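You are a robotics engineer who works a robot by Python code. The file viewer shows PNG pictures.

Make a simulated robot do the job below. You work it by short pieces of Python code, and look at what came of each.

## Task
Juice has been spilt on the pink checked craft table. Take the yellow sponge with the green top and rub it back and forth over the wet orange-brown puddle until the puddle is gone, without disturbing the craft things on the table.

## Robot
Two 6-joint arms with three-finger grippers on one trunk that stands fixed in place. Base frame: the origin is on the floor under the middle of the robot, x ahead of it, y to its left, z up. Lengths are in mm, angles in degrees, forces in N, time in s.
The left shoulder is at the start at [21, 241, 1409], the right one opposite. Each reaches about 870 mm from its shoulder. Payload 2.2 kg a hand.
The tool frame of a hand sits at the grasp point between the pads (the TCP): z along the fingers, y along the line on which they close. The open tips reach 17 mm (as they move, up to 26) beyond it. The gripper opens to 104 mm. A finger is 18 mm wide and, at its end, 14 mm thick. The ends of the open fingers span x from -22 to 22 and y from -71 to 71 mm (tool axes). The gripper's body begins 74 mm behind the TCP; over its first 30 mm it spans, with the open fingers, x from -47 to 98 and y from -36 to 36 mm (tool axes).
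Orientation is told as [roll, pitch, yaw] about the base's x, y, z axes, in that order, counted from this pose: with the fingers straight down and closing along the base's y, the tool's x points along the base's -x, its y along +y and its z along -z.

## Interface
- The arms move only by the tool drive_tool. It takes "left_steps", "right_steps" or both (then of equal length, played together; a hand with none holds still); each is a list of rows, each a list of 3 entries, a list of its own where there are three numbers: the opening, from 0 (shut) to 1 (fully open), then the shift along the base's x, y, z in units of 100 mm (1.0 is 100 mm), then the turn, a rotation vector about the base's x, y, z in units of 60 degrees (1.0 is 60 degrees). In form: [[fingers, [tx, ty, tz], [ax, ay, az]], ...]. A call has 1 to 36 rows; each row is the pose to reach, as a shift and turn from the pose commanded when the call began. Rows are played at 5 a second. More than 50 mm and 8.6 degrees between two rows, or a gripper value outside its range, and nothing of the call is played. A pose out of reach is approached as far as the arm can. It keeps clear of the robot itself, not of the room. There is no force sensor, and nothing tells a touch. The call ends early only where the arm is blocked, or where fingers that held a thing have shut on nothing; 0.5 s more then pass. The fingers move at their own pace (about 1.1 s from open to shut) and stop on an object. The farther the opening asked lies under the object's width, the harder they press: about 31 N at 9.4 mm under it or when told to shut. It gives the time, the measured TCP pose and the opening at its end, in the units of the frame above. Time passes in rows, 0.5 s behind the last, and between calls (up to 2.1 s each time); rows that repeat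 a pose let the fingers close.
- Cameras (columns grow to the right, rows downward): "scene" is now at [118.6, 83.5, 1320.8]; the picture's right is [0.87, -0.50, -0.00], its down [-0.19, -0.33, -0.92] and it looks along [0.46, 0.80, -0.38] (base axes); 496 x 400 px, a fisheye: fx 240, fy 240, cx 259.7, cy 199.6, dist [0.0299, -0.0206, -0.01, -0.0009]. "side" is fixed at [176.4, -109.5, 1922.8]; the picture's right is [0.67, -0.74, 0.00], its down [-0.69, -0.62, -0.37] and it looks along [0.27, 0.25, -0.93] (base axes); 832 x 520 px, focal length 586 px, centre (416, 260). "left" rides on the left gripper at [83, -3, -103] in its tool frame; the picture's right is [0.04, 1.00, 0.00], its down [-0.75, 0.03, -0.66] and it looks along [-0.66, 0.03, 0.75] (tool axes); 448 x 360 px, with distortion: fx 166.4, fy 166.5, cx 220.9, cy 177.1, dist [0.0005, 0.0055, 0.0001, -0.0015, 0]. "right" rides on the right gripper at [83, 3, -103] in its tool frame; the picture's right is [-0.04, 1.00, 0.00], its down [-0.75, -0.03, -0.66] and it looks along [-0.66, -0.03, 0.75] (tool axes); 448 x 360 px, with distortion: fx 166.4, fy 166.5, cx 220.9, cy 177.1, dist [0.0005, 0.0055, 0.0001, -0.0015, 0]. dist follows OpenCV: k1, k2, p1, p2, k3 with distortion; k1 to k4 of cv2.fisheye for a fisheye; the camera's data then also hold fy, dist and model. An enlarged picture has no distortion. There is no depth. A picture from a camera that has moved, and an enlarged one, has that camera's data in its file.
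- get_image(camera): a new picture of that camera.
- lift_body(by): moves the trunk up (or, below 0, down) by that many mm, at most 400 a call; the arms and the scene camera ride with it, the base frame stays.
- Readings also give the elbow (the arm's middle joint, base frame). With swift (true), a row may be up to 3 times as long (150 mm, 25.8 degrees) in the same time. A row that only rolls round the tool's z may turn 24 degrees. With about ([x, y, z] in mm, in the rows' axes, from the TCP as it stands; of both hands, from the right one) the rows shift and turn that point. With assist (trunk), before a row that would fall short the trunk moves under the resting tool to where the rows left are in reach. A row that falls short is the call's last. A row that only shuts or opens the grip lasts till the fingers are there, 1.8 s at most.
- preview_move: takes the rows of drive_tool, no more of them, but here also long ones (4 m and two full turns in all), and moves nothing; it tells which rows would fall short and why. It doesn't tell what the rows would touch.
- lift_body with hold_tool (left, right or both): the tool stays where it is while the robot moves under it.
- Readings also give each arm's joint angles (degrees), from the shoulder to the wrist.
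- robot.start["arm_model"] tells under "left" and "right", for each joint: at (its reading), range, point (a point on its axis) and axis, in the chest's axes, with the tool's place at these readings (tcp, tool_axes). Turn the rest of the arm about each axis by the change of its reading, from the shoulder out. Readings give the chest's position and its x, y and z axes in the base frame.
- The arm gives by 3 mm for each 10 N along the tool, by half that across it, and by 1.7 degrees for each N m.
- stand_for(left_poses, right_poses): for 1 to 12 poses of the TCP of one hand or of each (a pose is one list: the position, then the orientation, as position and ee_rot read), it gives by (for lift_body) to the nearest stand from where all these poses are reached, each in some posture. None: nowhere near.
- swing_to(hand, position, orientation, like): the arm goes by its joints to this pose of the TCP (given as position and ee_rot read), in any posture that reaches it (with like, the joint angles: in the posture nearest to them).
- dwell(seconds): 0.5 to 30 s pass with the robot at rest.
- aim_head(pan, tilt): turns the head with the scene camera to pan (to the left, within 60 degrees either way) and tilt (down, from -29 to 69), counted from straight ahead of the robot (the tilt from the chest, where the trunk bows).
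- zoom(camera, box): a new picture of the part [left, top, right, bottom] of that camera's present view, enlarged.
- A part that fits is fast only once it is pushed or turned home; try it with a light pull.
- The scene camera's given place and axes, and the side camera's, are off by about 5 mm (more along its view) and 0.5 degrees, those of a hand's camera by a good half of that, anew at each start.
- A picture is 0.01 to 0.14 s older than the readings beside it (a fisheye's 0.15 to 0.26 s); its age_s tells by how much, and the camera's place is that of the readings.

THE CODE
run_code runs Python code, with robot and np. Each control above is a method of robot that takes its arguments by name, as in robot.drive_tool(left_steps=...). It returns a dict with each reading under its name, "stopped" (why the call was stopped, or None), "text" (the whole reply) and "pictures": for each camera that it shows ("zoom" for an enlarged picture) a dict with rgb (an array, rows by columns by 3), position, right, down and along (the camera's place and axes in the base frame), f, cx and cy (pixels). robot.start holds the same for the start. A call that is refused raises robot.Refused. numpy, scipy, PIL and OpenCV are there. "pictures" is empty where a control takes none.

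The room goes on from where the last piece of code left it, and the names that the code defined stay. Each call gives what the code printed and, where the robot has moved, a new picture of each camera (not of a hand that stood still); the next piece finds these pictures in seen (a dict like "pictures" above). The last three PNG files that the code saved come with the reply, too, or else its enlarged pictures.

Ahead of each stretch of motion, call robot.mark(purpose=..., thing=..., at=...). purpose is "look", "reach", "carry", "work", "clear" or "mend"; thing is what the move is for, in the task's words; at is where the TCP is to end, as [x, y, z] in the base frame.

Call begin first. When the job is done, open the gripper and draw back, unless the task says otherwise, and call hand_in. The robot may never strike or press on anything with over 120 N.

Request:
begin()

```text
The code runs in /workdir/runs/start0.
clock: 0.0
left_position: [341.2, 529.1, 1059.7]
left_ee_rot: [0.0, 0.0, 0.0]
left_opening: 103.9
left_joint angles: [-15.4, 81.0, 0.0, 104.9, 77.3, -77.2, 15.0]
left_elbow: [37.8, 583.1, 1349.0]
right_position: [485.9, -404.8, 985.3]
right_ee_rot: [0.0, 0.1, 0.1]
right_opening: 103.9
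right_joint angles: [23.9, 23.5, 0.0, 82.8, 22.4, -107.0, -3.1]
right_elbow: [175.0, -380.1, 1134.7]
trunk travel left (down, up): [-601.0, 141.0]
chest position: [0.9, 0.0, 1409.7]
chest axes: [[1.0, 0.0, -0.0047], [0.0, 1.0, -0.0001], [0.0047, 0.0001, 1.0]]
head pan, tilt: [60.2, 22.3]
at 0 s; pictures: scene, right, left, side
```

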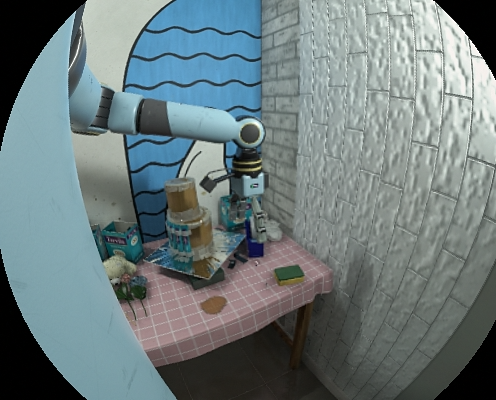

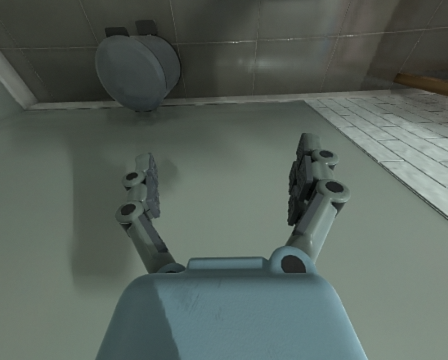

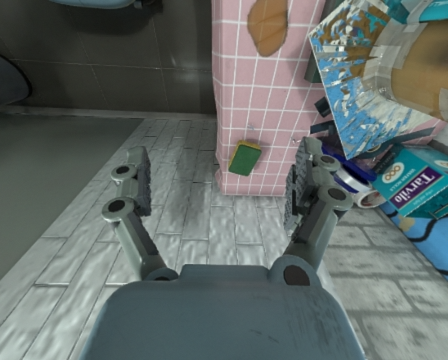

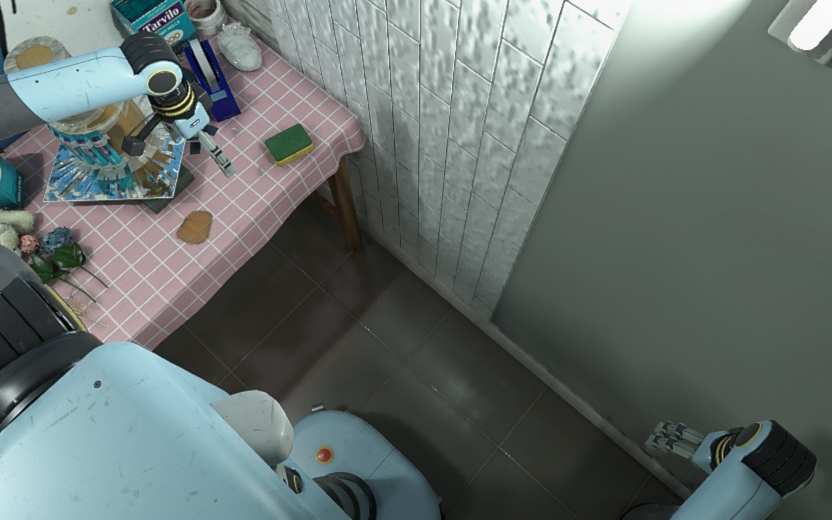

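```python
from PIL import Image
import cv2
S=robot.start
print(S.keys())
for k,p in S['pictures'].items():
    print(k,{a:(b if a!='rgb' else b.shape) for a,b in p.items()})
print(S['arm_model']['left'])
z1=robot.zoom(camera='side',box=[150,100,350,260])
z2=robot.zoom(camera='scene',box=[180,230,340,340])
z3=robot.zoom(camera='left',box=[190,0,370,200])
for z in (z1,z2,z3):
    print({a:(b if a!='rgb' else b.shape) for a,b in z['pictures']['zoom'].items()})
```

```text
dict_keys(['stopped', 'text', 'clock', 'left_position', 'left_ee_rot', 'left_opening', 'left_joint angles', 'left_elbow', 'right_position', 'right_ee_rot', 'right_opening', 'right_joint angles', 'right_elbow', 'trunk travel left (down, up)', 'chest position', 'chest axes', 'head pan, tilt', 'pictures', 'arm_model'])
scene {'position': array([ 118.6,   83.5, 1320.8]), 'right': array([ 8.674e-01, -4.976e-01, -2.000e-04]), 'down': array([-0.1894, -0.3299, -0.9248]), 'along': array([ 0.4601,  0.8023, -0.3804]), 'f': 240.0, 'cx': 259.7, 'cy': 199.6, 'fy': 240.0, 'dist': array([ 0.0299, -0.0206, -0.01  , -0.0009]), 'model': 'fisheye', 'age_s': 0.206, 'rgb': (400, 496, 3)}
right {'position': array([ 403.7, -402.8, 1088.4]), 'right': array([3.860e-02, 9.992e-01, 2.000e-04]), 'down': array([ 0.7541, -0.0292,  0.6561]), 'along': array([ 0.6557, -0.0252, -0.7546]), 'f': 166.4, 'cx': 220.9, 'cy': 177.1, 'fy': 166.5, 'dist': array([ 0.0005,  0.0055,  0.0001, -0.0015,  0.    ]), 'model': 'radial', 'age_s': 0.024, 'rgb': (360, 448, 3)}
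left {'position': array([ 256.4,  526.9, 1162.8]), 'right': array([-4.060e-02,  9.992e-01, -2.000e-04]), 'down': array([0.7542, 0.0307, 0.656 ]), 'along': array([ 0.6554,  0.0264, -0.7548]), 'f': 166.4, 'cx': 220.9, 'cy': 177.1, 'fy': 166.5, 'dist': array([ 0.0005,  0.0055,  0.0001, -0.0015,  0.    ]), 'model': 'radial', 'age_s': 0.029, 'rgb': (360, 448, 3)}
side {'position': array([ 176.4, -109.5, 1922.8]), 'right': array([ 0.6681, -0.7441,  0.    ]), 'down': array([-0.6919, -0.6212, -0.368 ]), 'along': array([ 0.2739,  0.2459, -0.9298]), 'f': 585.8, 'cx': 416.0, 'cy': 260.0, 'age_s': 0.082, 'rgb': (520, 832, 3)}
{'at': [-15.36, 81.04, 0.0, 104.85, 77.33, -77.19, 15.03], 'range': [[-66.0, 170.0], [-23.0, 147.0], [0.0, 0.0], [2.0, 144.0], [-164.0, 164.0], [-115.0, 115.0], [-172.0, 172.0]], 'point': [[19.6, 170.1, 0.3], [19.6, 241.0, 0.3], [15.3, 342.7, -15.2], [34.8, 580.1, -59.3], [136.6, 583.4, -87.8], [339.7, 528.9, -134.6], [340.0, 528.9, -189.6]], 'axis': [[0.0, -1.0, -0.0001], [0.9644, 0.0, -0.2646], [0.0, 0.0, 0.0], [-0.2614, -0.1557, -0.9526], [-0.9427, 0.2531, 0.2173], [-0.2596, -0.9657, -0.0011], [-0.0046, 0.0001, 1.0]], 'slides': [False, False, False, False, False, False, False], 'tcp': [340.7, 528.9, -346.8], 'tool_axes': [[-1.0, 0.0002, -0.0046], [0.0002, 1.0, -0.0001], [0.0046, -0.0001, -1.0]]}
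{'position': array([ 176.4, -109.5, 1922.8]), 'right': array([ 0.6681, -0.7441,  0.    ]), 'down': array([-0.6919, -0.6212, -0.368 ]), 'along': array([ 0.2739,  0.2459, -0.9298]), 'f': 1903.8, 'cx': 955.5, 'cy': 520.0, 'age_s': 0.082, 'rgb': (520, 832, 3)}
{'position': array([ 118.6,   83.5, 1320.8]), 'right': array([ 8.674e-01, -4.976e-01, -2.000e-04]), 'down': array([-0.1894, -0.3299, -0.9248]), 'along': array([ 0.4601,  0.8023, -0.3804]), 'f': 634.9, 'cx': 246.8, 'cy': -10.2, 'age_s': 0.206, 'rgb': (496, 496, 3)}
{'position': array([ 256.4,  526.9, 1162.8]), 'right': array([-4.060e-02,  9.992e-01, -2.000e-04]), 'down': array([0.7542, 0.0307, 0.656 ]), 'along': array([ 0.6554,  0.0264, -0.7548]), 'f': 300.4, 'cx': 117.3, 'cy': 317.0, 'age_s': 0.029, 'rgb': (358, 448, 3)}
at 0 s; pictures: 002_zoom.png, 003_zoom.png, 004_zoom.png
```

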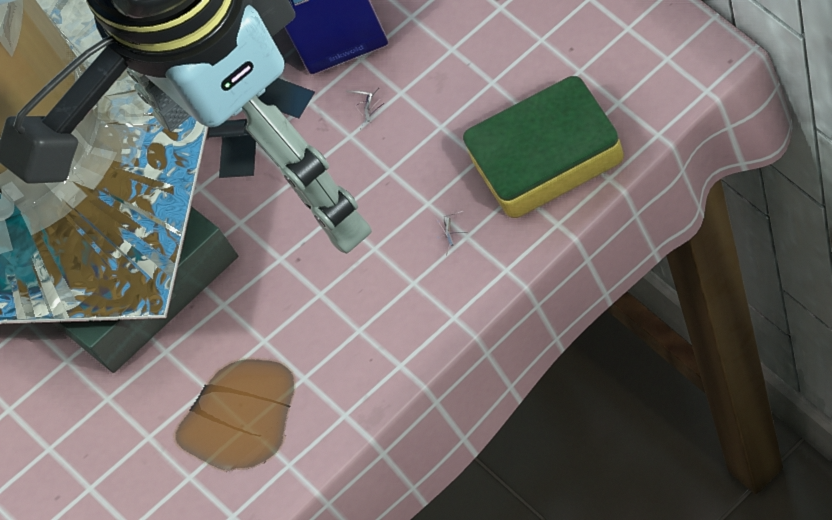

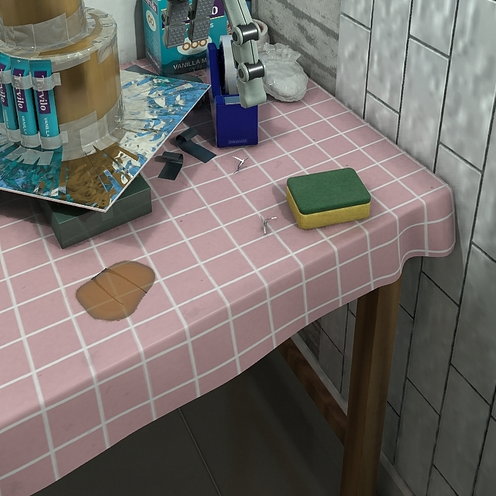

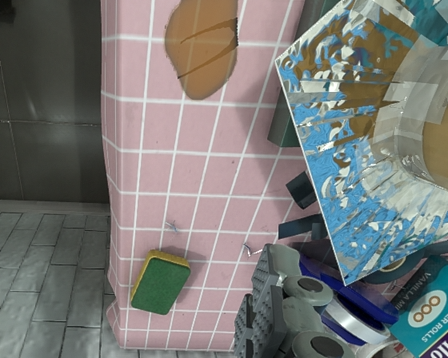

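```python
Z1,Z2,Z3=[z['pictures']['zoom'] for z in (z1,z2,z3)]
def ray(p,u,v):
    if 'dist' in p:
        K=np.array([[p['f'],0,p['cx']],[0,p.get('fy',p['f']),p['cy']],[0,0,1]])
        pt=np.array([[[u,v]]],float)
        if p['model']=='fisheye': x,y=cv2.fisheye.undistortPoints(pt,K,np.array(p['dist']))[0,0]
        else: x,y=cv2.undistortPoints(pt,K,np.array(p['dist']))[0,0]
    else:
        x=(u-p['cx'])/p['f'];y=(v-p['cy'])/p['f']
    d=p['along']+x*p['right']+y*p['down']
    return p['position'],d/np.linalg.norm(d)
def tri(*obs):
    A=np.zeros((3,3));b=np.zeros(3);R=[]
    for p,u,v in obs:
        o,d=ray(p,u,v);M=np.eye(3)-np.outer(d,d);A+=M;b+=M@o;R.append((M,o))
    X=np.linalg.solve(A,b)
    return X.round(1),[round(np.linalg.norm(M@(X-o)),1) for M,o in R]
def onz(p,u,v,z):
    o,d=ray(p,u,v);return (o+d*(z-o[2])/d[2]).round(1)
A=robot.zoom(camera='side',box=[240,110,340,180])['pictures']['zoom']
B=robot.zoom(camera='scene',box=[255,245,320,305])['pictures']['zoom']
C=robot.zoom(camera='left',box=[210,115,290,190])['pictures']['zoom']
print(tri((Z1,166,317),(Z2,106,210),(Z3,275,62)))
print(tri((Z1,114,372),(Z2,63,248)))
print(tri((Z1,449,231),(Z2,266,223),(Z3,172,227)))
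print(tri((Z1,368,105),(Z2,240,163),(Z3,249,250)))
```

```text
(array([261.5, 664.6, 812.7]), [np.float64(3.0), np.float64(4.2), np.float64(7.1)])
(array([219.6, 708.9, 738.7]), [np.float64(0.7), np.float64(0.7)])
(array([446.4, 614.1, 746.5]), [np.float64(0.9), np.float64(4.1), np.float64(4.9)])
(array([481. , 741.8, 739.4]), [np.float64(0.3), np.float64(3.8), np.float64(3.7)])
at 0 s; pictures: 005_zoom.png, 006_zoom.png, 007_zoom.png
```

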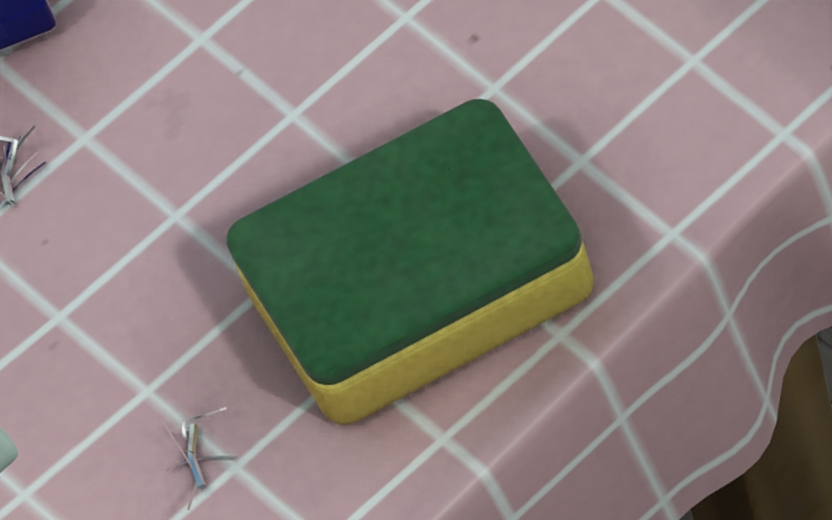

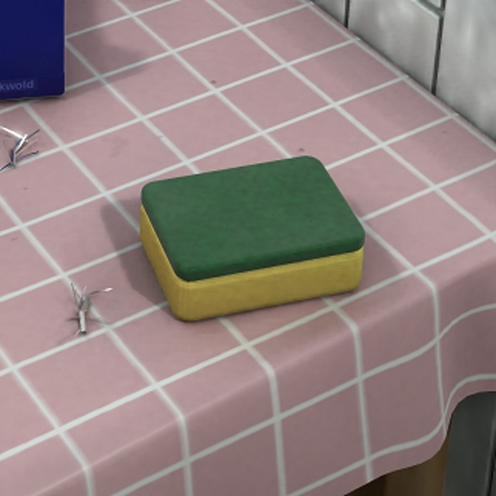

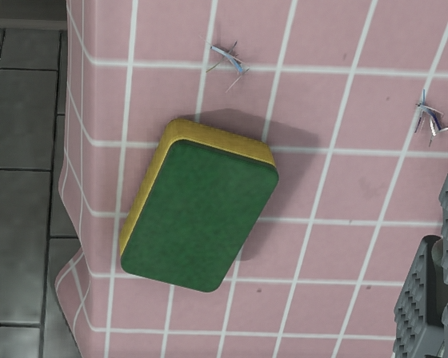

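```python
print('dot',tri((A,474,38),(B,301,150),(C,259,291)))
print('dot AB',tri((A,474,38),(B,301,150)),'AC',tri((A,474,38),(C,259,291)),'BC',tri((B,301,150),(C,259,291)))
# top corners
cs=[((222,231),(137,183),(282,166)),((487,92),(316,152),(215,295)),((586,240),(369,238),(118,269)),((322,384),(181,274),(175,138))]
for a,b,c in cs:
    print(tri((A,*a),(B,*b),(C,*c)),tri((A,*a),(B,*b))[0],tri((A,*a),(C,*c))[0],tri((B,*b),(C,*c))[0])
def proj(p,X):
    X=np.atleast_2d(X)-p['position']
    c=np.stack([X@p['right'],X@p['down'],X@p['along']],-1)
    if 'dist' in p:
        K=np.array([[p['f'],0,p['cx']],[0,p.get('fy',p['f']),p['cy']],[0,0,1]])
        if p['model']=='fisheye': uv=cv2.fisheye.projectPoints(c[None].astype(float),np.zeros(3),np.zeros(3),K,np.array(p['dist']))[0].reshape(-1,2)
        else: uv=cv2.projectPoints(c.astype(float),np.zeros(3),np.zeros(3),K,np.array(p['dist']))[0].reshape(-1,2)
        return uv
    return np.stack([p['cx']+p['f']*c[:,0]/c[:,2],p['cy']+p['f']*c[:,1]/c[:,2]],-1)
def ortho(p,z,x0,x1,y0,y1,s=1.5,grid=50):
    xs=np.arange(x0,x1,1/s);ys=np.arange(y1,y0,-1/s)
    X,Y=np.meshgrid(xs,ys);P=np.stack([X.ravel(),Y.ravel(),np.full(X.size,z)],-1)
    uv=proj(p,P).astype(np.float32).reshape(*X.shape,2)
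    im=cv2.remap(p['rgb'],uv[...,0],uv[...,1],cv2.INTER_LINEAR).copy()
    if grid:
        for x in range(int(np.ceil(x0/grid))*grid,x1,grid):
            cv2.putText(im,str(x),(int((x-x0)*s),10),0,0.35,(255,255,0),1)
            for y in range(int(np.ceil(y0/grid))*grid,y1,grid):
                cv2.drawMarker(im,(int((x-x0)*s),int((y1-y)*s)),(255,255,0),0,5)
        for y in range(int(np.ceil(y0/grid))*grid,y1,grid):
            cv2.putText(im,str(y),(0,int((y1-y)*s)),0,0.35,(255,255,0),1)
    return im
for n,p in (('a',Z1),('b',Z2),('c',Z3)):
    Image.fromarray(ortho(p,740,100,700,500,850)).save(f'o{n}.png')
```

```text
dot (array([615.2, 664.2, 738.8]), [np.float64(2.2), np.float64(2.4), np.float64(0.7)])
dot AB (array([614.8, 663.3, 740.2]), [np.float64(2.3), np.float64(2.3)]) AC (array([612.7, 663.8, 741.6]), [np.float64(0.8), np.float64(0.8)]) BC (array([618.7, 665.4, 735.1]), [np.float64(0.9), np.float64(0.9)])
(array([500.1, 651.7, 768.6]), [np.float64(1.9), np.float64(3.1), np.float64(4.7)]) [501.1 650.3 771.9] [500.6 654.  763.5] [498.3 649.8 770. ]
(array([591.6, 625.1, 772.4]), [np.float64(1.8), np.float64(2.4), np.float64(0.8)]) [590.3 622.9 775.4] [589.6 625.2 774.1] [594.8 626.2 769.2]
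(array([572.8, 561.4, 773.4]), [np.float64(2.5), np.float64(2.1), np.float64(1.8)]) [573.9 562.3 773. ] [570.9 561.6 775.3] [574.2 560.9 771.2]
(array([483. , 587.5, 769.6]), [np.float64(2.2), np.float64(2.4), np.float64(4.0)]) [485.  588.4 769.9] [482.3 588.3 768.1] [481.8 586.2 769.9]
at 0 s; pictures: oa.png, ob.png, oc.png
```

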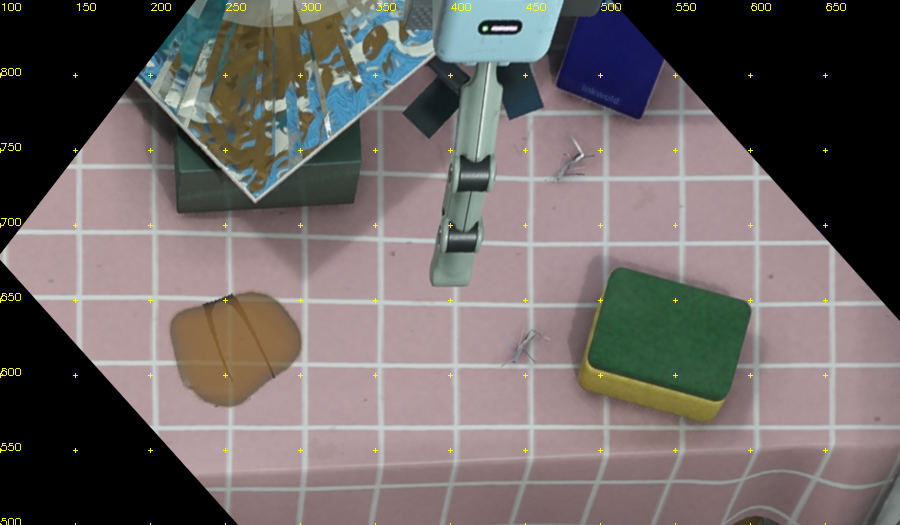

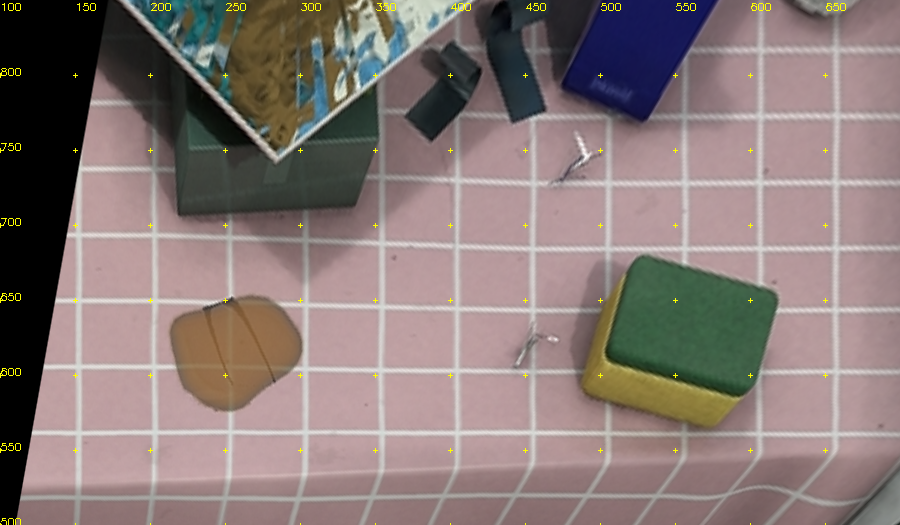

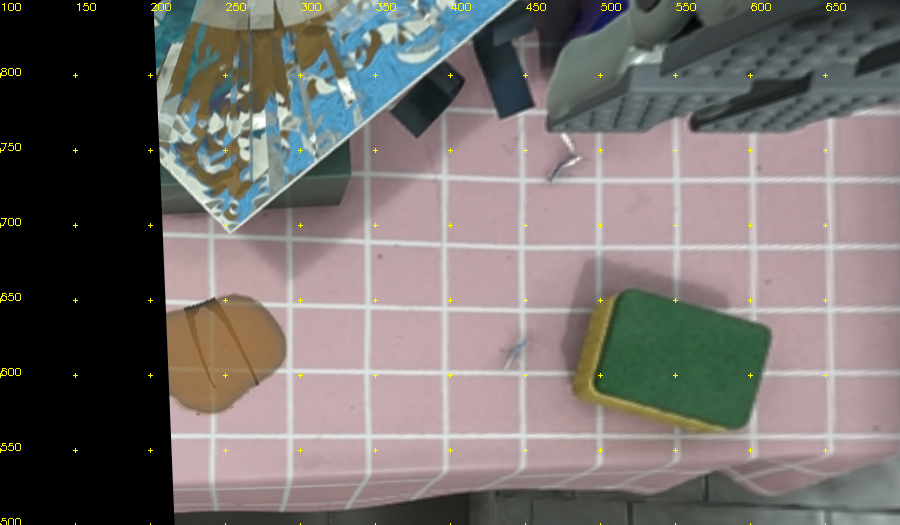

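```python
D=robot.zoom(camera='side',box=[0,0,300,300])['pictures']['zoom']
E=robot.zoom(camera='scene',box=[100,160,290,330])['pictures']['zoom']
F=robot.zoom(camera='left',box=[260,0,448,200])['pictures']['zoom']
print(robot.stand_for(left_poses=[[537,606,772,0,0,-16],[537,606,850,0,0,-16],[200,615,770,0,0,90],[310,615,770,0,0,90],[310,615,850,0,0,90]]))
print(robot.stand_for(left_poses=[[200,615,770,0,0,90],[310,615,770,0,0,90],[310,615,850,0,0,90]]))
R0=S['pictures']['right']
for z in (0,300,400): print(z,onz(R0,130,72,z),onz(R0,150,68,z),onz(R0,220,98,z))
```

```text
{'stopped': None, 'text': 'by: None', 'by': None, 'pictures': {}}
{'stopped': None, 'text': 'by: -100.0', 'by': -100.0, 'pictures': {}}
0 [ 553.7 -915.     0. ] [ 538.8 -797.9    0. ] [ 707.2 -419.5    0. ]
300 [ 512.3 -773.8  300. ] [ 501.6 -689.   300. ] [ 623.6 -414.9  300. ]
400 [ 498.5 -726.8  400. ] [ 489.2 -652.7  400. ] [ 595.7 -413.4  400. ]
at 0 s; pictures: scene, side, 008_zoom.png, 009_zoom.png, 010_zoom.png
```

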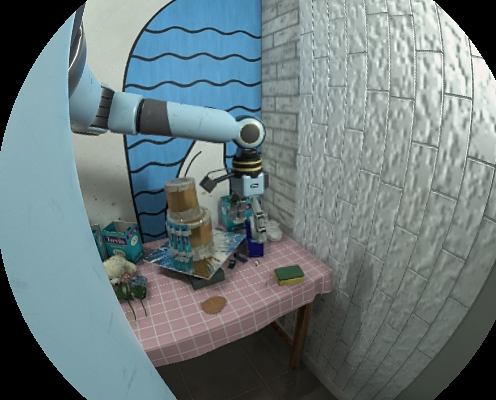

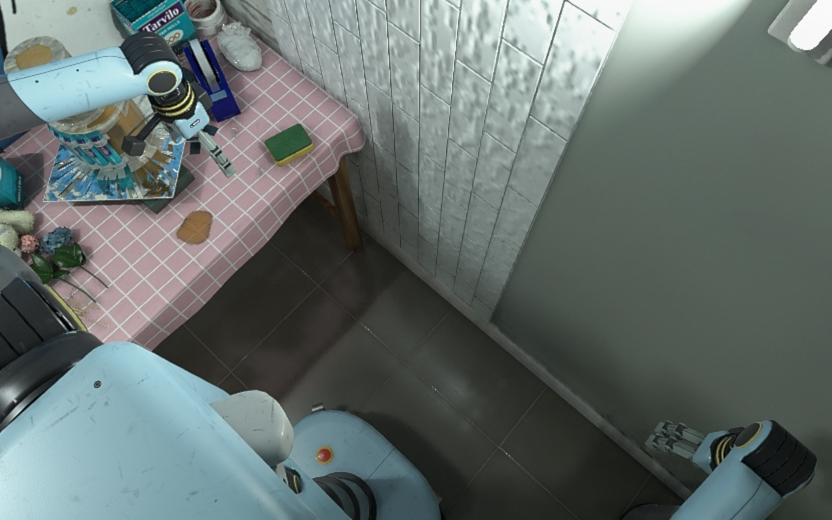

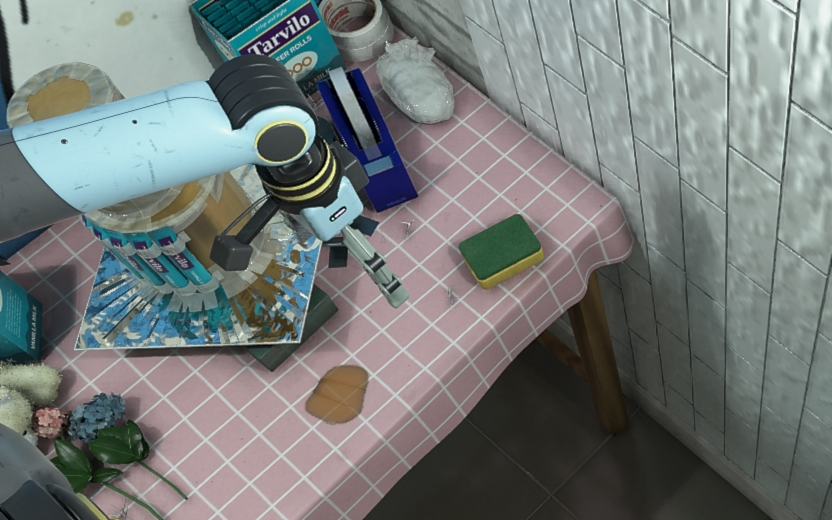

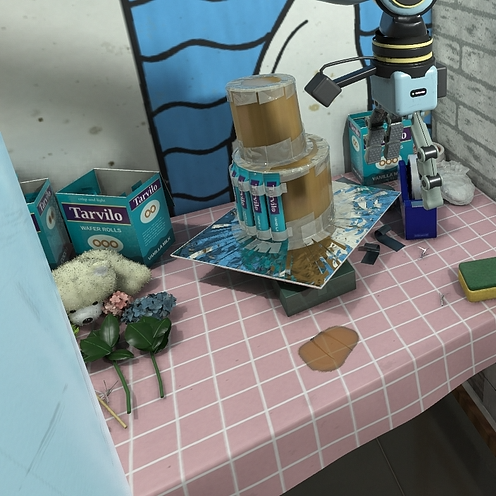

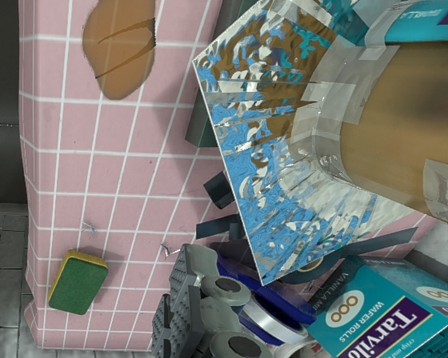

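```python
print('near corner',tri((D,300,344),(E,322,288),(F,194,60)), tri((D,300,344),(E,322,288)))
print('left corner',tri((D,76,349),(E,171,255)))
print('right corner',tri((E,401,193),(F,263,286)))
print('top',tri((D,60,100),(E,261,82)))
for pose in ([537,606,772,0,0,-16],[537,606,850,0,0,-16],[537,606,772,0,0,164],[525,609,772,0,0,-16],[515,612,772,0,0,-16],[537,606,772,0,-5,-16],[537,606,772,0,-10,-16],[537,606,772,0,-15,-16],[537,606,772,0,-20,-16],[537,606,772,0,-25,-16],[537,606,772,0,-30,-16]):
    print(pose,robot.stand_for(left_poses=[pose])['by'])
```

```text
near corner (array([260.9, 665. , 810.9]), [np.float64(2.4), np.float64(5.9), np.float64(8.3)]) (array([264.6, 662.6, 811.3]), [np.float64(1.7), np.float64(1.7)])
left corner (array([ 74.6, 865.1, 808.4]), [np.float64(0.3), np.float64(0.3)])
right corner (array([511.6, 889.3, 782.5]), [np.float64(2.1), np.float64(2.1)])
top (array([ 259.2,  891.5, 1072.4]), [np.float64(0.3), np.float64(0.3)])
[537, 606, 772, 0, 0, -16] -500.0
[537, 606, 850, 0, 0, -16] -400.0
[537, 606, 772, 0, 0, 164] -500.0
[525, 609, 772, 0, 0, -16] -500.0
[515, 612, 772, 0, 0, -16] -500.0
[537, 606, 772, 0, -5, -16] -500.0
[537, 606, 772, 0, -10, -16] -500.0
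[537, 606, 772, 0, -15, -16] -500.0
[537, 606, 772, 0, -20, -16] -500.0
[537, 606, 772, 0, -25, -16] -500.0
[537, 606, 772, 0, -30, -16] -400.0
at 0 s; pictures: scene, side
```

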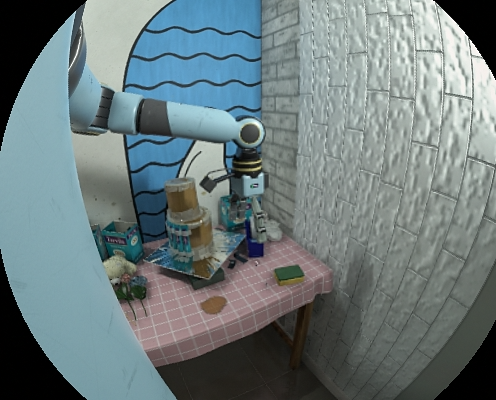

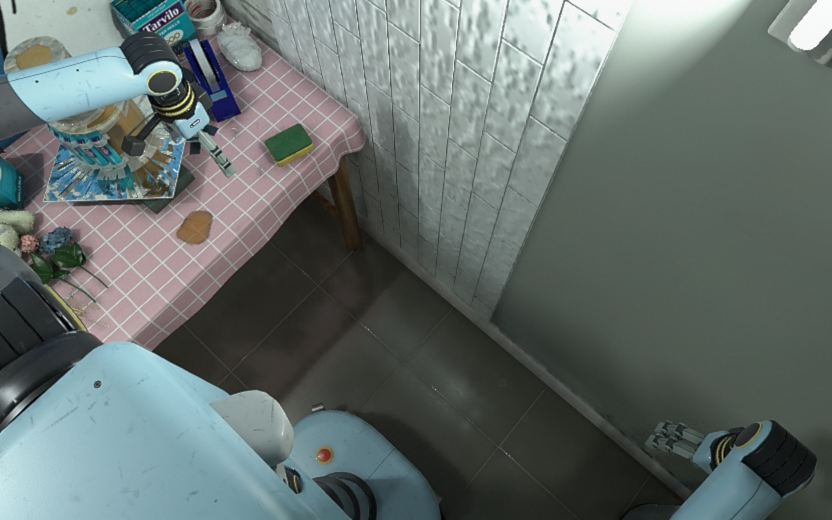

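```python
from scipy.spatial.transform import Rotation as Rot
from scipy.optimize import least_squares
M=S['arm_model']['left']
def fk(q,M=M):
    R=np.eye(3);t=np.zeros(3);pts=[]
    for i in range(7):
        p=np.array(M['point'][i]);a=np.array(M['axis'][i])
        pts.append(R@p+t)
        if np.linalg.norm(a)>0:
            Ri=Rot.from_rotvec(a/np.linalg.norm(a)*np.radians(q[i]-M['at'][i])).as_matrix()
            t=t+R@(p-Ri@p);R=R@Ri
    return R@np.array(M['tcp'])+t,R@np.array(M['tool_axes']).T,np.array(pts)
R0t=np.diag([-1.,1,-1])
def Rof(e): return Rot.from_euler('xyz',e,degrees=True).as_matrix()@R0t
idx=[0,1,3,4,5,6]
lo=np.array(M['range'])[idx,0];hi=np.array(M['range'])[idx,1]
def ik(P,e,cp,cR=np.eye(3),q0=None):
    q0=np.array(M['at'] if q0 is None else q0,float)
    Pt=cR.T@(np.array(P)-cp);Rt=cR.T@Rof(e)
    def f(x):
        q=np.zeros(7);q[idx]=x;p,R,_=fk(q)
        return np.r_[p-Pt,200*Rot.from_matrix(R@Rt.T).as_rotvec()]
    r=least_squares(f,np.clip(q0[idx],lo+.1,hi-.1),bounds=(lo,hi))
    q=np.zeros(7);q[idx]=r.x
    pts=fk(q)[2]@cR.T+cp
    return q.round(1),round(np.linalg.norm(r.fun),1),pts[3].round(),pts[5].round()
for e in (2,10,20,30,40,60):
    q=list(M['at']);q[3]=e;pts=fk(q)[2];print(e,np.linalg.norm(pts[5]-pts[1]))
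for dz in (-100,-200,-300,-350,-400,-500):
    cp=np.array([0.9,0,1409.7+dz])
    print(dz)
    for P,e in (([537,606,772],[0,0,-16]),([537,606,772],[0,-20,-16]),([200,615,770],[0,0,90]),([310,615,770],[0,0,90])):
        print('  ',P,e,ik(P,e,cp))
r=robot.preview_move(left_steps=[[1,[1.96,0.77,-2.0],[0,0,-16/60]],[1,[1.96,0.77,-2.88],[0,0,-16/60]]])
print(r['text'])
```

```text
2 661.0025046547931
10 662.8325323792734
20 660.5866096668926
30 653.3213405610664
40 641.0922933934448
60 602.1544432112632
-100
   [537, 606, 772] [0, 0, -16] (array([ 50.7,  30.7,   0. ,  10.5,  20.3, -60. , -48.9]), np.float64(36.0), array([ 268.,  416., 1147.]), array([497., 578., 996.]))
   [537, 606, 772] [0, -20, -16] (array([ 46.3,  34.3,   0. ,  10.5,  45.2, -51.8, -63.9]), np.float64(13.4), array([ 247.,  434., 1136.]), array([455., 613., 975.]))
   [200, 615, 770] [0, 0, 90] (array([-38. ,  68.4,   0. ,  84.8,  72.3, -50.3,  83.7]), np.float64(0.0), array([ -33.,  560., 1192.]), array([200., 615., 982.]))
   [310, 615, 770] [0, 0, 90] (array([ -5.2,  51.2,   0. ,  70.1,  54.4, -72.7,  73.9]), np.float64(0.0), array([  31.,  509., 1093.]), array([310., 615., 982.]))
-200
   [537, 606, 772] [0, 0, -16] (array([ 60.2,  33. ,   0. ,  10.5,  16.2, -74.2, -49.6]), np.float64(6.1), array([ 285.,  428., 1093.]), array([530., 601., 986.]))
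   [537, 606, 772] [0, -20, -16] (array([ 35.5,  40.3,   0. ,  43.2,  46.3, -72.7, -46.8]), np.float64(0.0), array([ 197.,  463., 1015.]), array([467., 626., 971.]))
   [200, 615, 770] [0, 0, 90] (array([-47.7,  90. ,   0. ,  88.1,  93.6, -50.6,  86.1]), np.float64(45.5), array([  41.,  584., 1188.]), array([253., 625., 954.]))
   [310, 615, 770] [0, 0, 90] (array([-17.3,  70.7,   0. ,  85.9,  71.9, -71.3,  85.9]), np.float64(0.0), array([  16.,  565., 1092.]), array([310., 615., 982.]))
-300
   [537, 606, 772] [0, 0, -16] (array([ 54.4,  36.5,   0. ,  37.4,  20.4, -97. , -44.4]), np.float64(0.0), array([263., 445., 974.]), array([537., 606., 984.]))
   [537, 606, 772] [0, -20, -16] (array([ 35.3,  46. ,   0. ,  58.5,  49.2, -85.5, -37.8]), np.float64(0.0), array([183., 488., 933.]), array([467., 626., 971.]))
   [200, 615, 770] [0, 0, 90] (array([-29.5,  90. ,   0. ,  85.6,  94.5, -79.2,  84.2]), np.float64(90.1), array([  47.,  584., 1095.]), array([320., 639., 941.]))
   [310, 615, 770] [0, 0, 90] (array([-22.8,  90. ,   0. ,  89.3,  90.8, -71.6,  89.1]), np.float64(21.7), array([  49.,  584., 1098.]), array([340., 619., 976.]))
-350
   [537, 606, 772] [0, 0, -16] (array([  56.3,   37.7,    0. ,   42.7,   20.4, -104. ,  -43.6]), np.float64(0.0), array([263., 451., 935.]), array([537., 606., 984.]))
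   [537, 606, 772] [0, -20, -16] (array([ 38.1,  48.1,   0. ,  62.4,  49.9, -91.4, -35.2]), np.float64(0.0), array([186., 497., 898.]), array([467., 626., 971.]))
   [200, 615, 770] [0, 0, 90] (array([-19.9,  90. ,   0. ,  84.6,  94.1, -91.8,  83.9]), np.float64(104.2), array([  49.,  584., 1050.]), array([343., 644., 943.]))
   [310, 615, 770] [0, 0, 90] (array([-14.2,  90. ,   0. ,  88.9,  90.9, -82.6,  88.8]), np.float64(32.7), array([  50.,  584., 1053.]), array([357., 621., 975.]))
-400
   [537, 606, 772] [0, 0, -16] (array([  60.3,   38.3,    0. ,   45.1,   19.1, -109.9,  -43.8]), np.float64(0.0), array([269., 454., 903.]), array([537., 606., 984.]))
   [537, 606, 772] [0, -20, -16] (array([ 42.5,  49.4,   0. ,  64.4,  49.6, -97.4, -33.7]), np.float64(0.0), array([194., 502., 866.]), array([467., 626., 971.]))
   [200, 615, 770] [0, 0, 90] (array([  -9.8,   90. ,    0. ,   84. ,   93.3, -103.4,   84. ]), np.float64(112.9), array([  50.,  584., 1005.]), array([358., 647., 952.]))
   [310, 615, 770] [0, 0, 90] (array([ -5.4,  90. ,   0. ,  88.7,  90.9, -92.6,  88.7]), np.float64(38.5), array([  51.,  584., 1007.]), array([365., 622., 978.]))
-500
   [537, 606, 772] [0, 0, -16] (array([  77.8,   36.7,    0. ,   34. ,    8. , -115. ,  -48.8]), np.float64(9.5), array([296., 446., 882.]), array([547., 613., 983.]))
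   [537, 606, 772] [0, -20, -16] (array([  55.9,   48.9,    0. ,   63.7,   44.7, -109.4,  -33.9]), np.float64(0.0), array([224., 500., 809.]), array([467., 626., 971.]))
   [200, 615, 770] [0, 0, 90] (array([   4.5,   95.7,    0. ,   83.7,   97.3, -115. ,   84.3]), np.float64(113.3), array([ 48., 583., 946.]), array([358., 647., 977.]))
   [310, 615, 770] [0, 0, 90] (array([  12.6,   90. ,    0. ,   88.9,   90.5, -109.5,   89.1]), np.float64(34.1), array([ 50., 584., 917.]), array([359., 621., 986.]))
left hand would fall short: row 1, 2 (row 1: the arm is stretched; short by 55.0 mm and 3.0 degrees; the last pose is in reach with the trunk moved by -200.0 mm; with assist the robot looks for a place from which the rows are in reach)
at 0 s; pictures: scene, side
```

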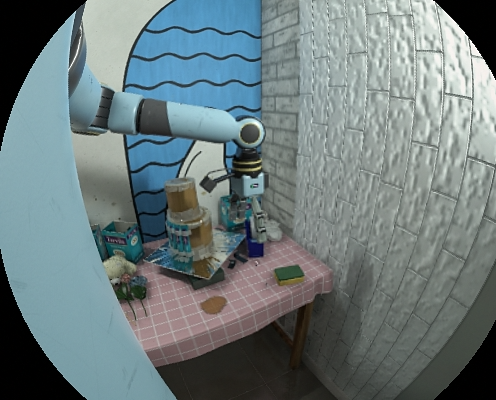

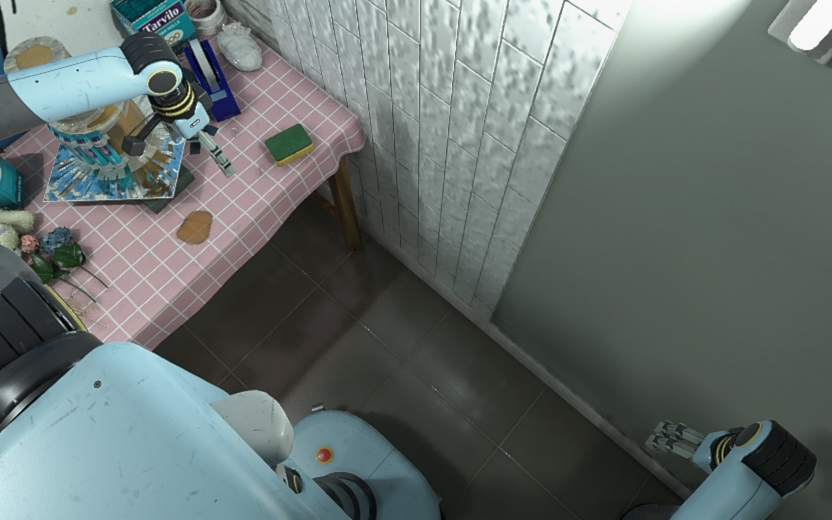

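```python
for tilt in (0,-10,-15):
  for dz in (-130,-170,-200,-230,-260):
    cp=np.array([0.9,0,1409.7+dz])
    print(tilt,dz)
    for P,e in (([537,606,772],[0,tilt,-16]),([205,612,770],[0,tilt,90]),([310,612,770],[0,tilt,90]),([360,600,830],[0,tilt,90])):
        q,err,el,wr=ik(P,e,cp,q0=[0,50,0,70,50,-70,30])
        print('  ',P,q[idx].round().tolist(),err,el.tolist())
```

```text
0 -130
   [537, 606, 772] [53.0, 31.0, 10.0, 19.0, -64.0, -49.0] 25.8 [274.0, 420.0, 1130.0]
   [205, 612, 770] [-50.0, 83.0, 90.0, 83.0, -40.0, 90.0] 0.0 [7.0, 582.0, 1229.0]
   [310, 612, 770] [-9.0, 56.0, 76.0, 58.0, -74.0, 78.0] 0.0 [22.0, 525.0, 1085.0]
   [360, 600, 830] [1.0, 56.0, 79.0, 56.0, -85.0, 81.0] 0.0 [54.0, 525.0, 1088.0]
0 -170
   [537, 606, 772] [57.0, 32.0, 10.0, 18.0, -70.0, -49.0] 13.9 [281.0, 425.0, 1109.0]
   [205, 612, 770] [-52.0, 90.0, 90.0, 91.0, -42.0, 89.0] 25.2 [39.0, 584.0, 1216.0]
   [310, 612, 770] [-13.0, 64.0, 82.0, 65.0, -74.0, 83.0] 0.0 [15.0, 548.0, 1084.0]
   [360, 600, 830] [-1.0, 62.0, 84.0, 62.0, -86.0, 84.0] 0.0 [49.0, 543.0, 1077.0]
0 -200
   [537, 606, 772] [60.0, 33.0, 10.0, 16.0, -74.0, -50.0] 6.1 [285.0, 428.0, 1093.0]
   [205, 612, 770] [-47.0, 90.0, 89.0, 93.0, -51.0, 87.0] 43.2 [41.0, 584.0, 1188.0]
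   [310, 612, 770] [-18.0, 71.0, 86.0, 72.0, -71.0, 86.0] 0.0 [15.0, 565.0, 1093.0]
   [360, 600, 830] [-2.0, 66.0, 87.0, 67.0, -87.0, 87.0] 0.0 [46.0, 556.0, 1072.0]
0 -230
   [537, 606, 772] [60.0, 34.0, 16.0, 16.0, -81.0, -49.0] 0.0 [283.0, 432.0, 1063.0]
   [205, 612, 770] [-42.0, 90.0, 88.0, 93.0, -60.0, 87.0] 58.9 [43.0, 584.0, 1160.0]
   [310, 612, 770] [-26.0, 82.0, 90.0, 82.0, -64.0, 90.0] 0.0 [28.0, 581.0, 1126.0]
   [360, 600, 830] [-3.0, 72.0, 89.0, 72.0, -86.0, 89.0] 0.0 [45.0, 567.0, 1071.0]
0 -260
   [537, 606, 772] [55.0, 35.0, 30.0, 19.0, -90.0, -46.0] 0.0 [268.0, 439.0, 1014.0]
   [205, 612, 770] [-36.0, 90.0, 88.0, 94.0, -68.0, 86.0] 72.5 [45.0, 584.0, 1132.0]
   [310, 612, 770] [-30.0, 90.0, 90.0, 90.0, -62.0, 90.0] 9.4 [47.0, 584.0, 1135.0]
   [360, 600, 830] [-5.0, 78.0, 91.0, 78.0, -85.0, 91.0] 0.0 [44.0, 577.0, 1076.0]
-10 -130
   [537, 606, 772] [52.0, 34.0, 10.0, 30.0, -60.0, -55.0] 12.4 [264.0, 430.0, 1126.0]
   [205, 612, 770] [-49.0, 80.0, 96.0, 59.0, -44.0, 110.0] 0.0 [-3.0, 580.0, 1220.0]
   [310, 612, 770] [-11.0, 54.0, 83.0, 45.0, -74.0, 87.0] 0.0 [12.0, 519.0, 1077.0]
   [360, 600, 830] [-1.0, 54.0, 86.0, 44.0, -86.0, 87.0] 0.0 [47.0, 518.0, 1077.0]
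-10 -170
   [537, 606, 772] [54.0, 35.0, 13.0, 29.0, -67.0, -54.0] 0.0 [268.0, 436.0, 1100.0]
   [205, 612, 770] [-53.0, 90.0, 98.0, 65.0, -45.0, 114.0] 23.8 [39.0, 584.0, 1216.0]
   [310, 612, 770] [-15.0, 62.0, 89.0, 52.0, -75.0, 92.0] 0.0 [9.0, 544.0, 1076.0]
   [360, 600, 830] [-2.0, 60.0, 90.0, 50.0, -88.0, 90.0] 0.0 [44.0, 538.0, 1066.0]
-10 -200
   [537, 606, 772] [46.0, 37.0, 32.0, 32.0, -78.0, -48.0] 0.0 [239.0, 446.0, 1040.0]
   [205, 612, 770] [-48.0, 90.0, 99.0, 68.0, -54.0, 112.0] 42.0 [41.0, 584.0, 1187.0]
   [310, 612, 770] [-19.0, 69.0, 93.0, 58.0, -73.0, 96.0] 0.0 [10.0, 562.0, 1086.0]
   [360, 600, 830] [-3.0, 65.0, 93.0, 55.0, -89.0, 93.0] 0.0 [43.0, 551.0, 1062.0]
-10 -230
   [537, 606, 772] [44.0, 38.0, 40.0, 34.0, -83.0, -45.0] 0.0 [229.0, 453.0, 1007.0]
   [205, 612, 770] [-43.0, 90.0, 99.0, 70.0, -62.0, 110.0] 58.0 [43.0, 584.0, 1159.0]
   [310, 612, 770] [-26.0, 81.0, 96.0, 67.0, -66.0, 102.0] 0.0 [24.0, 580.0, 1119.0]
   [360, 600, 830] [-4.0, 70.0, 96.0, 60.0, -89.0, 96.0] 0.0 [43.0, 564.0, 1061.0]
-10 -260
   [537, 606, 772] [43.0, 40.0, 45.0, 34.0, -88.0, -43.0] 0.0 [224.0, 460.0, 979.0]
   [205, 612, 770] [-37.0, 90.0, 100.0, 73.0, -70.0, 108.0] 71.9 [45.0, 584.0, 1132.0]
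   [310, 612, 770] [-30.0, 90.0, 97.0, 75.0, -64.0, 104.0] 9.0 [47.0, 584.0, 1135.0]
   [360, 600, 830] [-5.0, 76.0, 98.0, 66.0, -88.0, 98.0] 0.0 [43.0, 575.0, 1066.0]
-15 -130
   [537, 606, 772] [50.0, 34.0, 10.0, 37.0, -58.0, -59.0] 6.8 [258.0, 435.0, 1123.0]
   [205, 612, 770] [-46.0, 76.0, 99.0, 49.0, -51.0, 114.0] 0.0 [-17.0, 575.0, 1202.0]
   [310, 612, 770] [-11.0, 53.0, 86.0, 38.0, -76.0, 90.0] 0.0 [9.0, 514.0, 1069.0]
   [360, 600, 830] [-2.0, 52.0, 88.0, 37.0, -87.0, 89.0] 0.0 [45.0, 512.0, 1069.0]
-15 -170
   [537, 606, 772] [44.0, 37.0, 28.0, 38.0, -70.0, -51.0] 0.0 [232.0, 446.0, 1061.0]
   [205, 612, 770] [-54.0, 90.0, 102.0, 55.0, -48.0, 124.0] 19.9 [38.0, 584.0, 1215.0]
   [310, 612, 770] [-15.0, 60.0, 92.0, 44.0, -77.0, 95.0] 0.0 [6.0, 539.0, 1067.0]
   [360, 600, 830] [-3.0, 58.0, 93.0, 43.0, -90.0, 92.0] 0.0 [43.0, 532.0, 1057.0]
-15 -200
   [537, 606, 772] [40.0, 38.0, 38.0, 39.0, -76.0, -47.0] 0.0 [217.0, 455.0, 1025.0]
   [205, 612, 770] [-49.0, 90.0, 103.0, 58.0, -56.0, 122.0] 38.0 [40.0, 584.0, 1187.0]
   [310, 612, 770] [-18.0, 67.0, 96.0, 50.0, -76.0, 99.0] 0.0 [8.0, 558.0, 1075.0]
   [360, 600, 830] [-3.0, 63.0, 96.0, 48.0, -91.0, 95.0] 0.0 [42.0, 546.0, 1052.0]
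-15 -230
   [537, 606, 772] [39.0, 40.0, 45.0, 40.0, -80.0, -44.0] 0.0 [209.0, 463.0, 995.0]
   [205, 612, 770] [-44.0, 90.0, 104.0, 60.0, -64.0, 120.0] 54.1 [42.0, 584.0, 1159.0]
   [310, 612, 770] [-24.0, 78.0, 99.0, 58.0, -71.0, 105.0] 0.0 [18.0, 576.0, 1101.0]
   [360, 600, 830] [-4.0, 68.0, 98.0, 53.0, -91.0, 98.0] 0.0 [42.0, 559.0, 1050.0]
-15 -260
   [537, 606, 772] [39.0, 42.0, 50.0, 42.0, -85.0, -42.0] 0.0 [204.0, 470.0, 969.0]
   [205, 612, 770] [-39.0, 90.0, 105.0, 63.0, -72.0, 118.0] 68.2 [44.0, 584.0, 1131.0]
   [310, 612, 770] [-31.0, 90.0, 101.0, 68.0, -65.0, 110.0] 6.7 [47.0, 584.0, 1134.0]
   [360, 600, 830] [-5.0, 74.0, 100.0, 59.0, -91.0, 100.0] 0.0 [43.0, 571.0, 1053.0]
at 0 s; pictures: none, as the robot has not moved
```

```python
cmd={'p':np.array(S['left_position'],float),'e':np.array(S['left_ee_rot'],float)}
def rows_of(poses):
    Rc=Rot.from_euler('xyz',cmd['e'],degrees=True)
    return [[float(g),((np.array(p)-cmd['p'])/100).tolist(),((Rot.from_euler('xyz',e,degrees=True)*Rc.inv()).as_rotvec(degrees=True)/60).tolist()] for g,p,e in poses]
def show(r):
    print({k:(np.round(r[k],3).tolist() if r[k] is not None and k!='stopped' else r[k]) for k in ('stopped','clock','left_position','left_ee_rot','left_opening','left_joint angles','left_elbow','chest position','chest axes') if k in r})
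def go(poses):
    r=robot.drive_tool(left_steps=rows_of(poses))
    cmd['p']=np.array(poses[-1][1],float);cmd['e']=np.array(poses[-1][2],float)
    show(r);return r
def line(p1,e1,n,g0,g1=None,p0=None,e0=None):
    p0=cmd['p'] if p0 is None else np.array(p0,float);e0=cmd['e'] if e0 is None else np.array(e0,float)
    g1=g0 if g1 is None else g1
    out=[]
    for i in range(1,n+1):
        s=(1-np.cos(np.pi*i/n))/2
        out.append((g0+(g1-g0)*s,p0+(np.array(p1)-p0)*s,e0+(np.array(e1)-e0)*s))
    return out
P=line([537,606,1095],[0,0,-16.2],9,1.0)
pv=robot.preview_move(left_steps=rows_of(P));print(pv['text'])
if 'fall short' not in pv['text'] or 'no row' in pv['text'].lower():
    robot.mark(purpose='reach',thing='yellow sponge with the green top',at=[537,606,835])
    r=go(P)
    if r['stopped'] is None:
        r=robot.lift_body(by=-260);print(r['text'])
```

```text
every row is in reach
{'stopped': None, 'clock': 3.0, 'left_position': [537.3, 607.3, 1096.5], 'left_ee_rot': [-0.1, -0.1, -16.1], 'left_opening': 103.9, 'left_joint angles': [55.1, 37.3, 0.0, 40.9, 20.8, -100.9, -44.0], 'left_elbow': [260.3, 451.5, 1276.9], 'chest position': [1.2, -0.1, 1409.7], 'chest axes': [[1.0, 0.0, -0.005], [0.0, 1.0, -0.0], [0.005, 0.0, 1.0]]}
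clock: 7.5
left_position: [536.1, 607.3, 836.6]
left_ee_rot: [-0.1, -0.1, -16.1]
left_opening: 103.9
left_joint angles: [52.9, 40.3, 0.0, 51.2, 26.6, -104.8, -40.9]
left_elbow: [258.5, 464.4, 992.4]
right_position: [486.0, -405.7, 726.4]
right_ee_rot: [-0.1, 0.2, 0.1]
right_opening: 103.9
right_joint angles: [24.9, 25.5, 0.0, 88.4, 25.2, -108.4, -0.8]
right_elbow: [179.4, -388.2, 866.2]
trunk travel left (down, up): [-341.0, 401.0]
chest position: [24.0, -1.3, 1147.9]
chest axes: [[0.996, 0.0, -0.0898], [0.0, 1.0, -0.0001], [0.0898, 0.0001, 0.996]]
head pan, tilt: [51.6, 22.3]
at 8 s; pictures: scene, right, left, side
```

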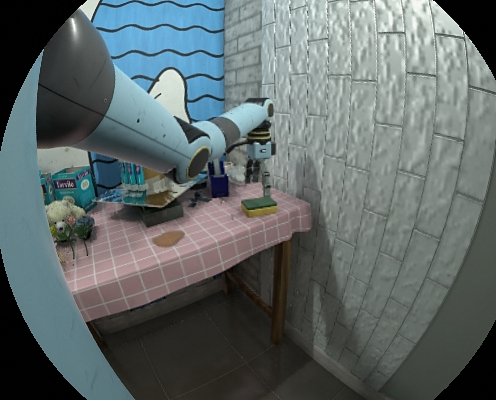

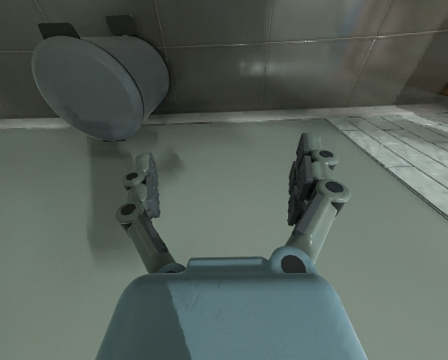

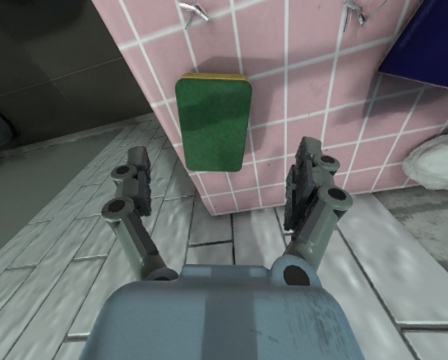

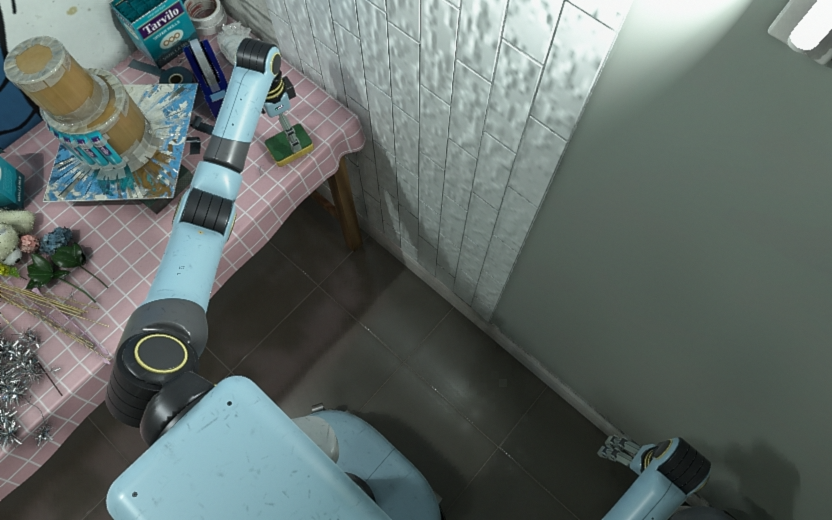

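```python
L1=seen['left'];SC1=seen['scene']
G=robot.zoom(camera='left',box=[150,55,290,185])['pictures']['zoom']
H=robot.zoom(camera='scene',box=[225,155,295,225])['pictures']['zoom']
im=np.concatenate([ortho(G,771,470,610,540,680,s=3.5,grid=20),ortho(H,771,470,610,540,680,s=3.5,grid=20)],1)
Image.fromarray(G['rgb']).resize((G['rgb'].shape[1]*2,G['rgb'].shape[0]*2),Image.LANCZOS).save('g.png')
Image.fromarray(H['rgb']).resize((H['rgb'].shape[1]*2,H['rgb'].shape[0]*2),Image.LANCZOS).save('h.png')
Image.fromarray(im).save('o.png')
```

```text
at 8 s; pictures: g.png, h.png, o.png
```

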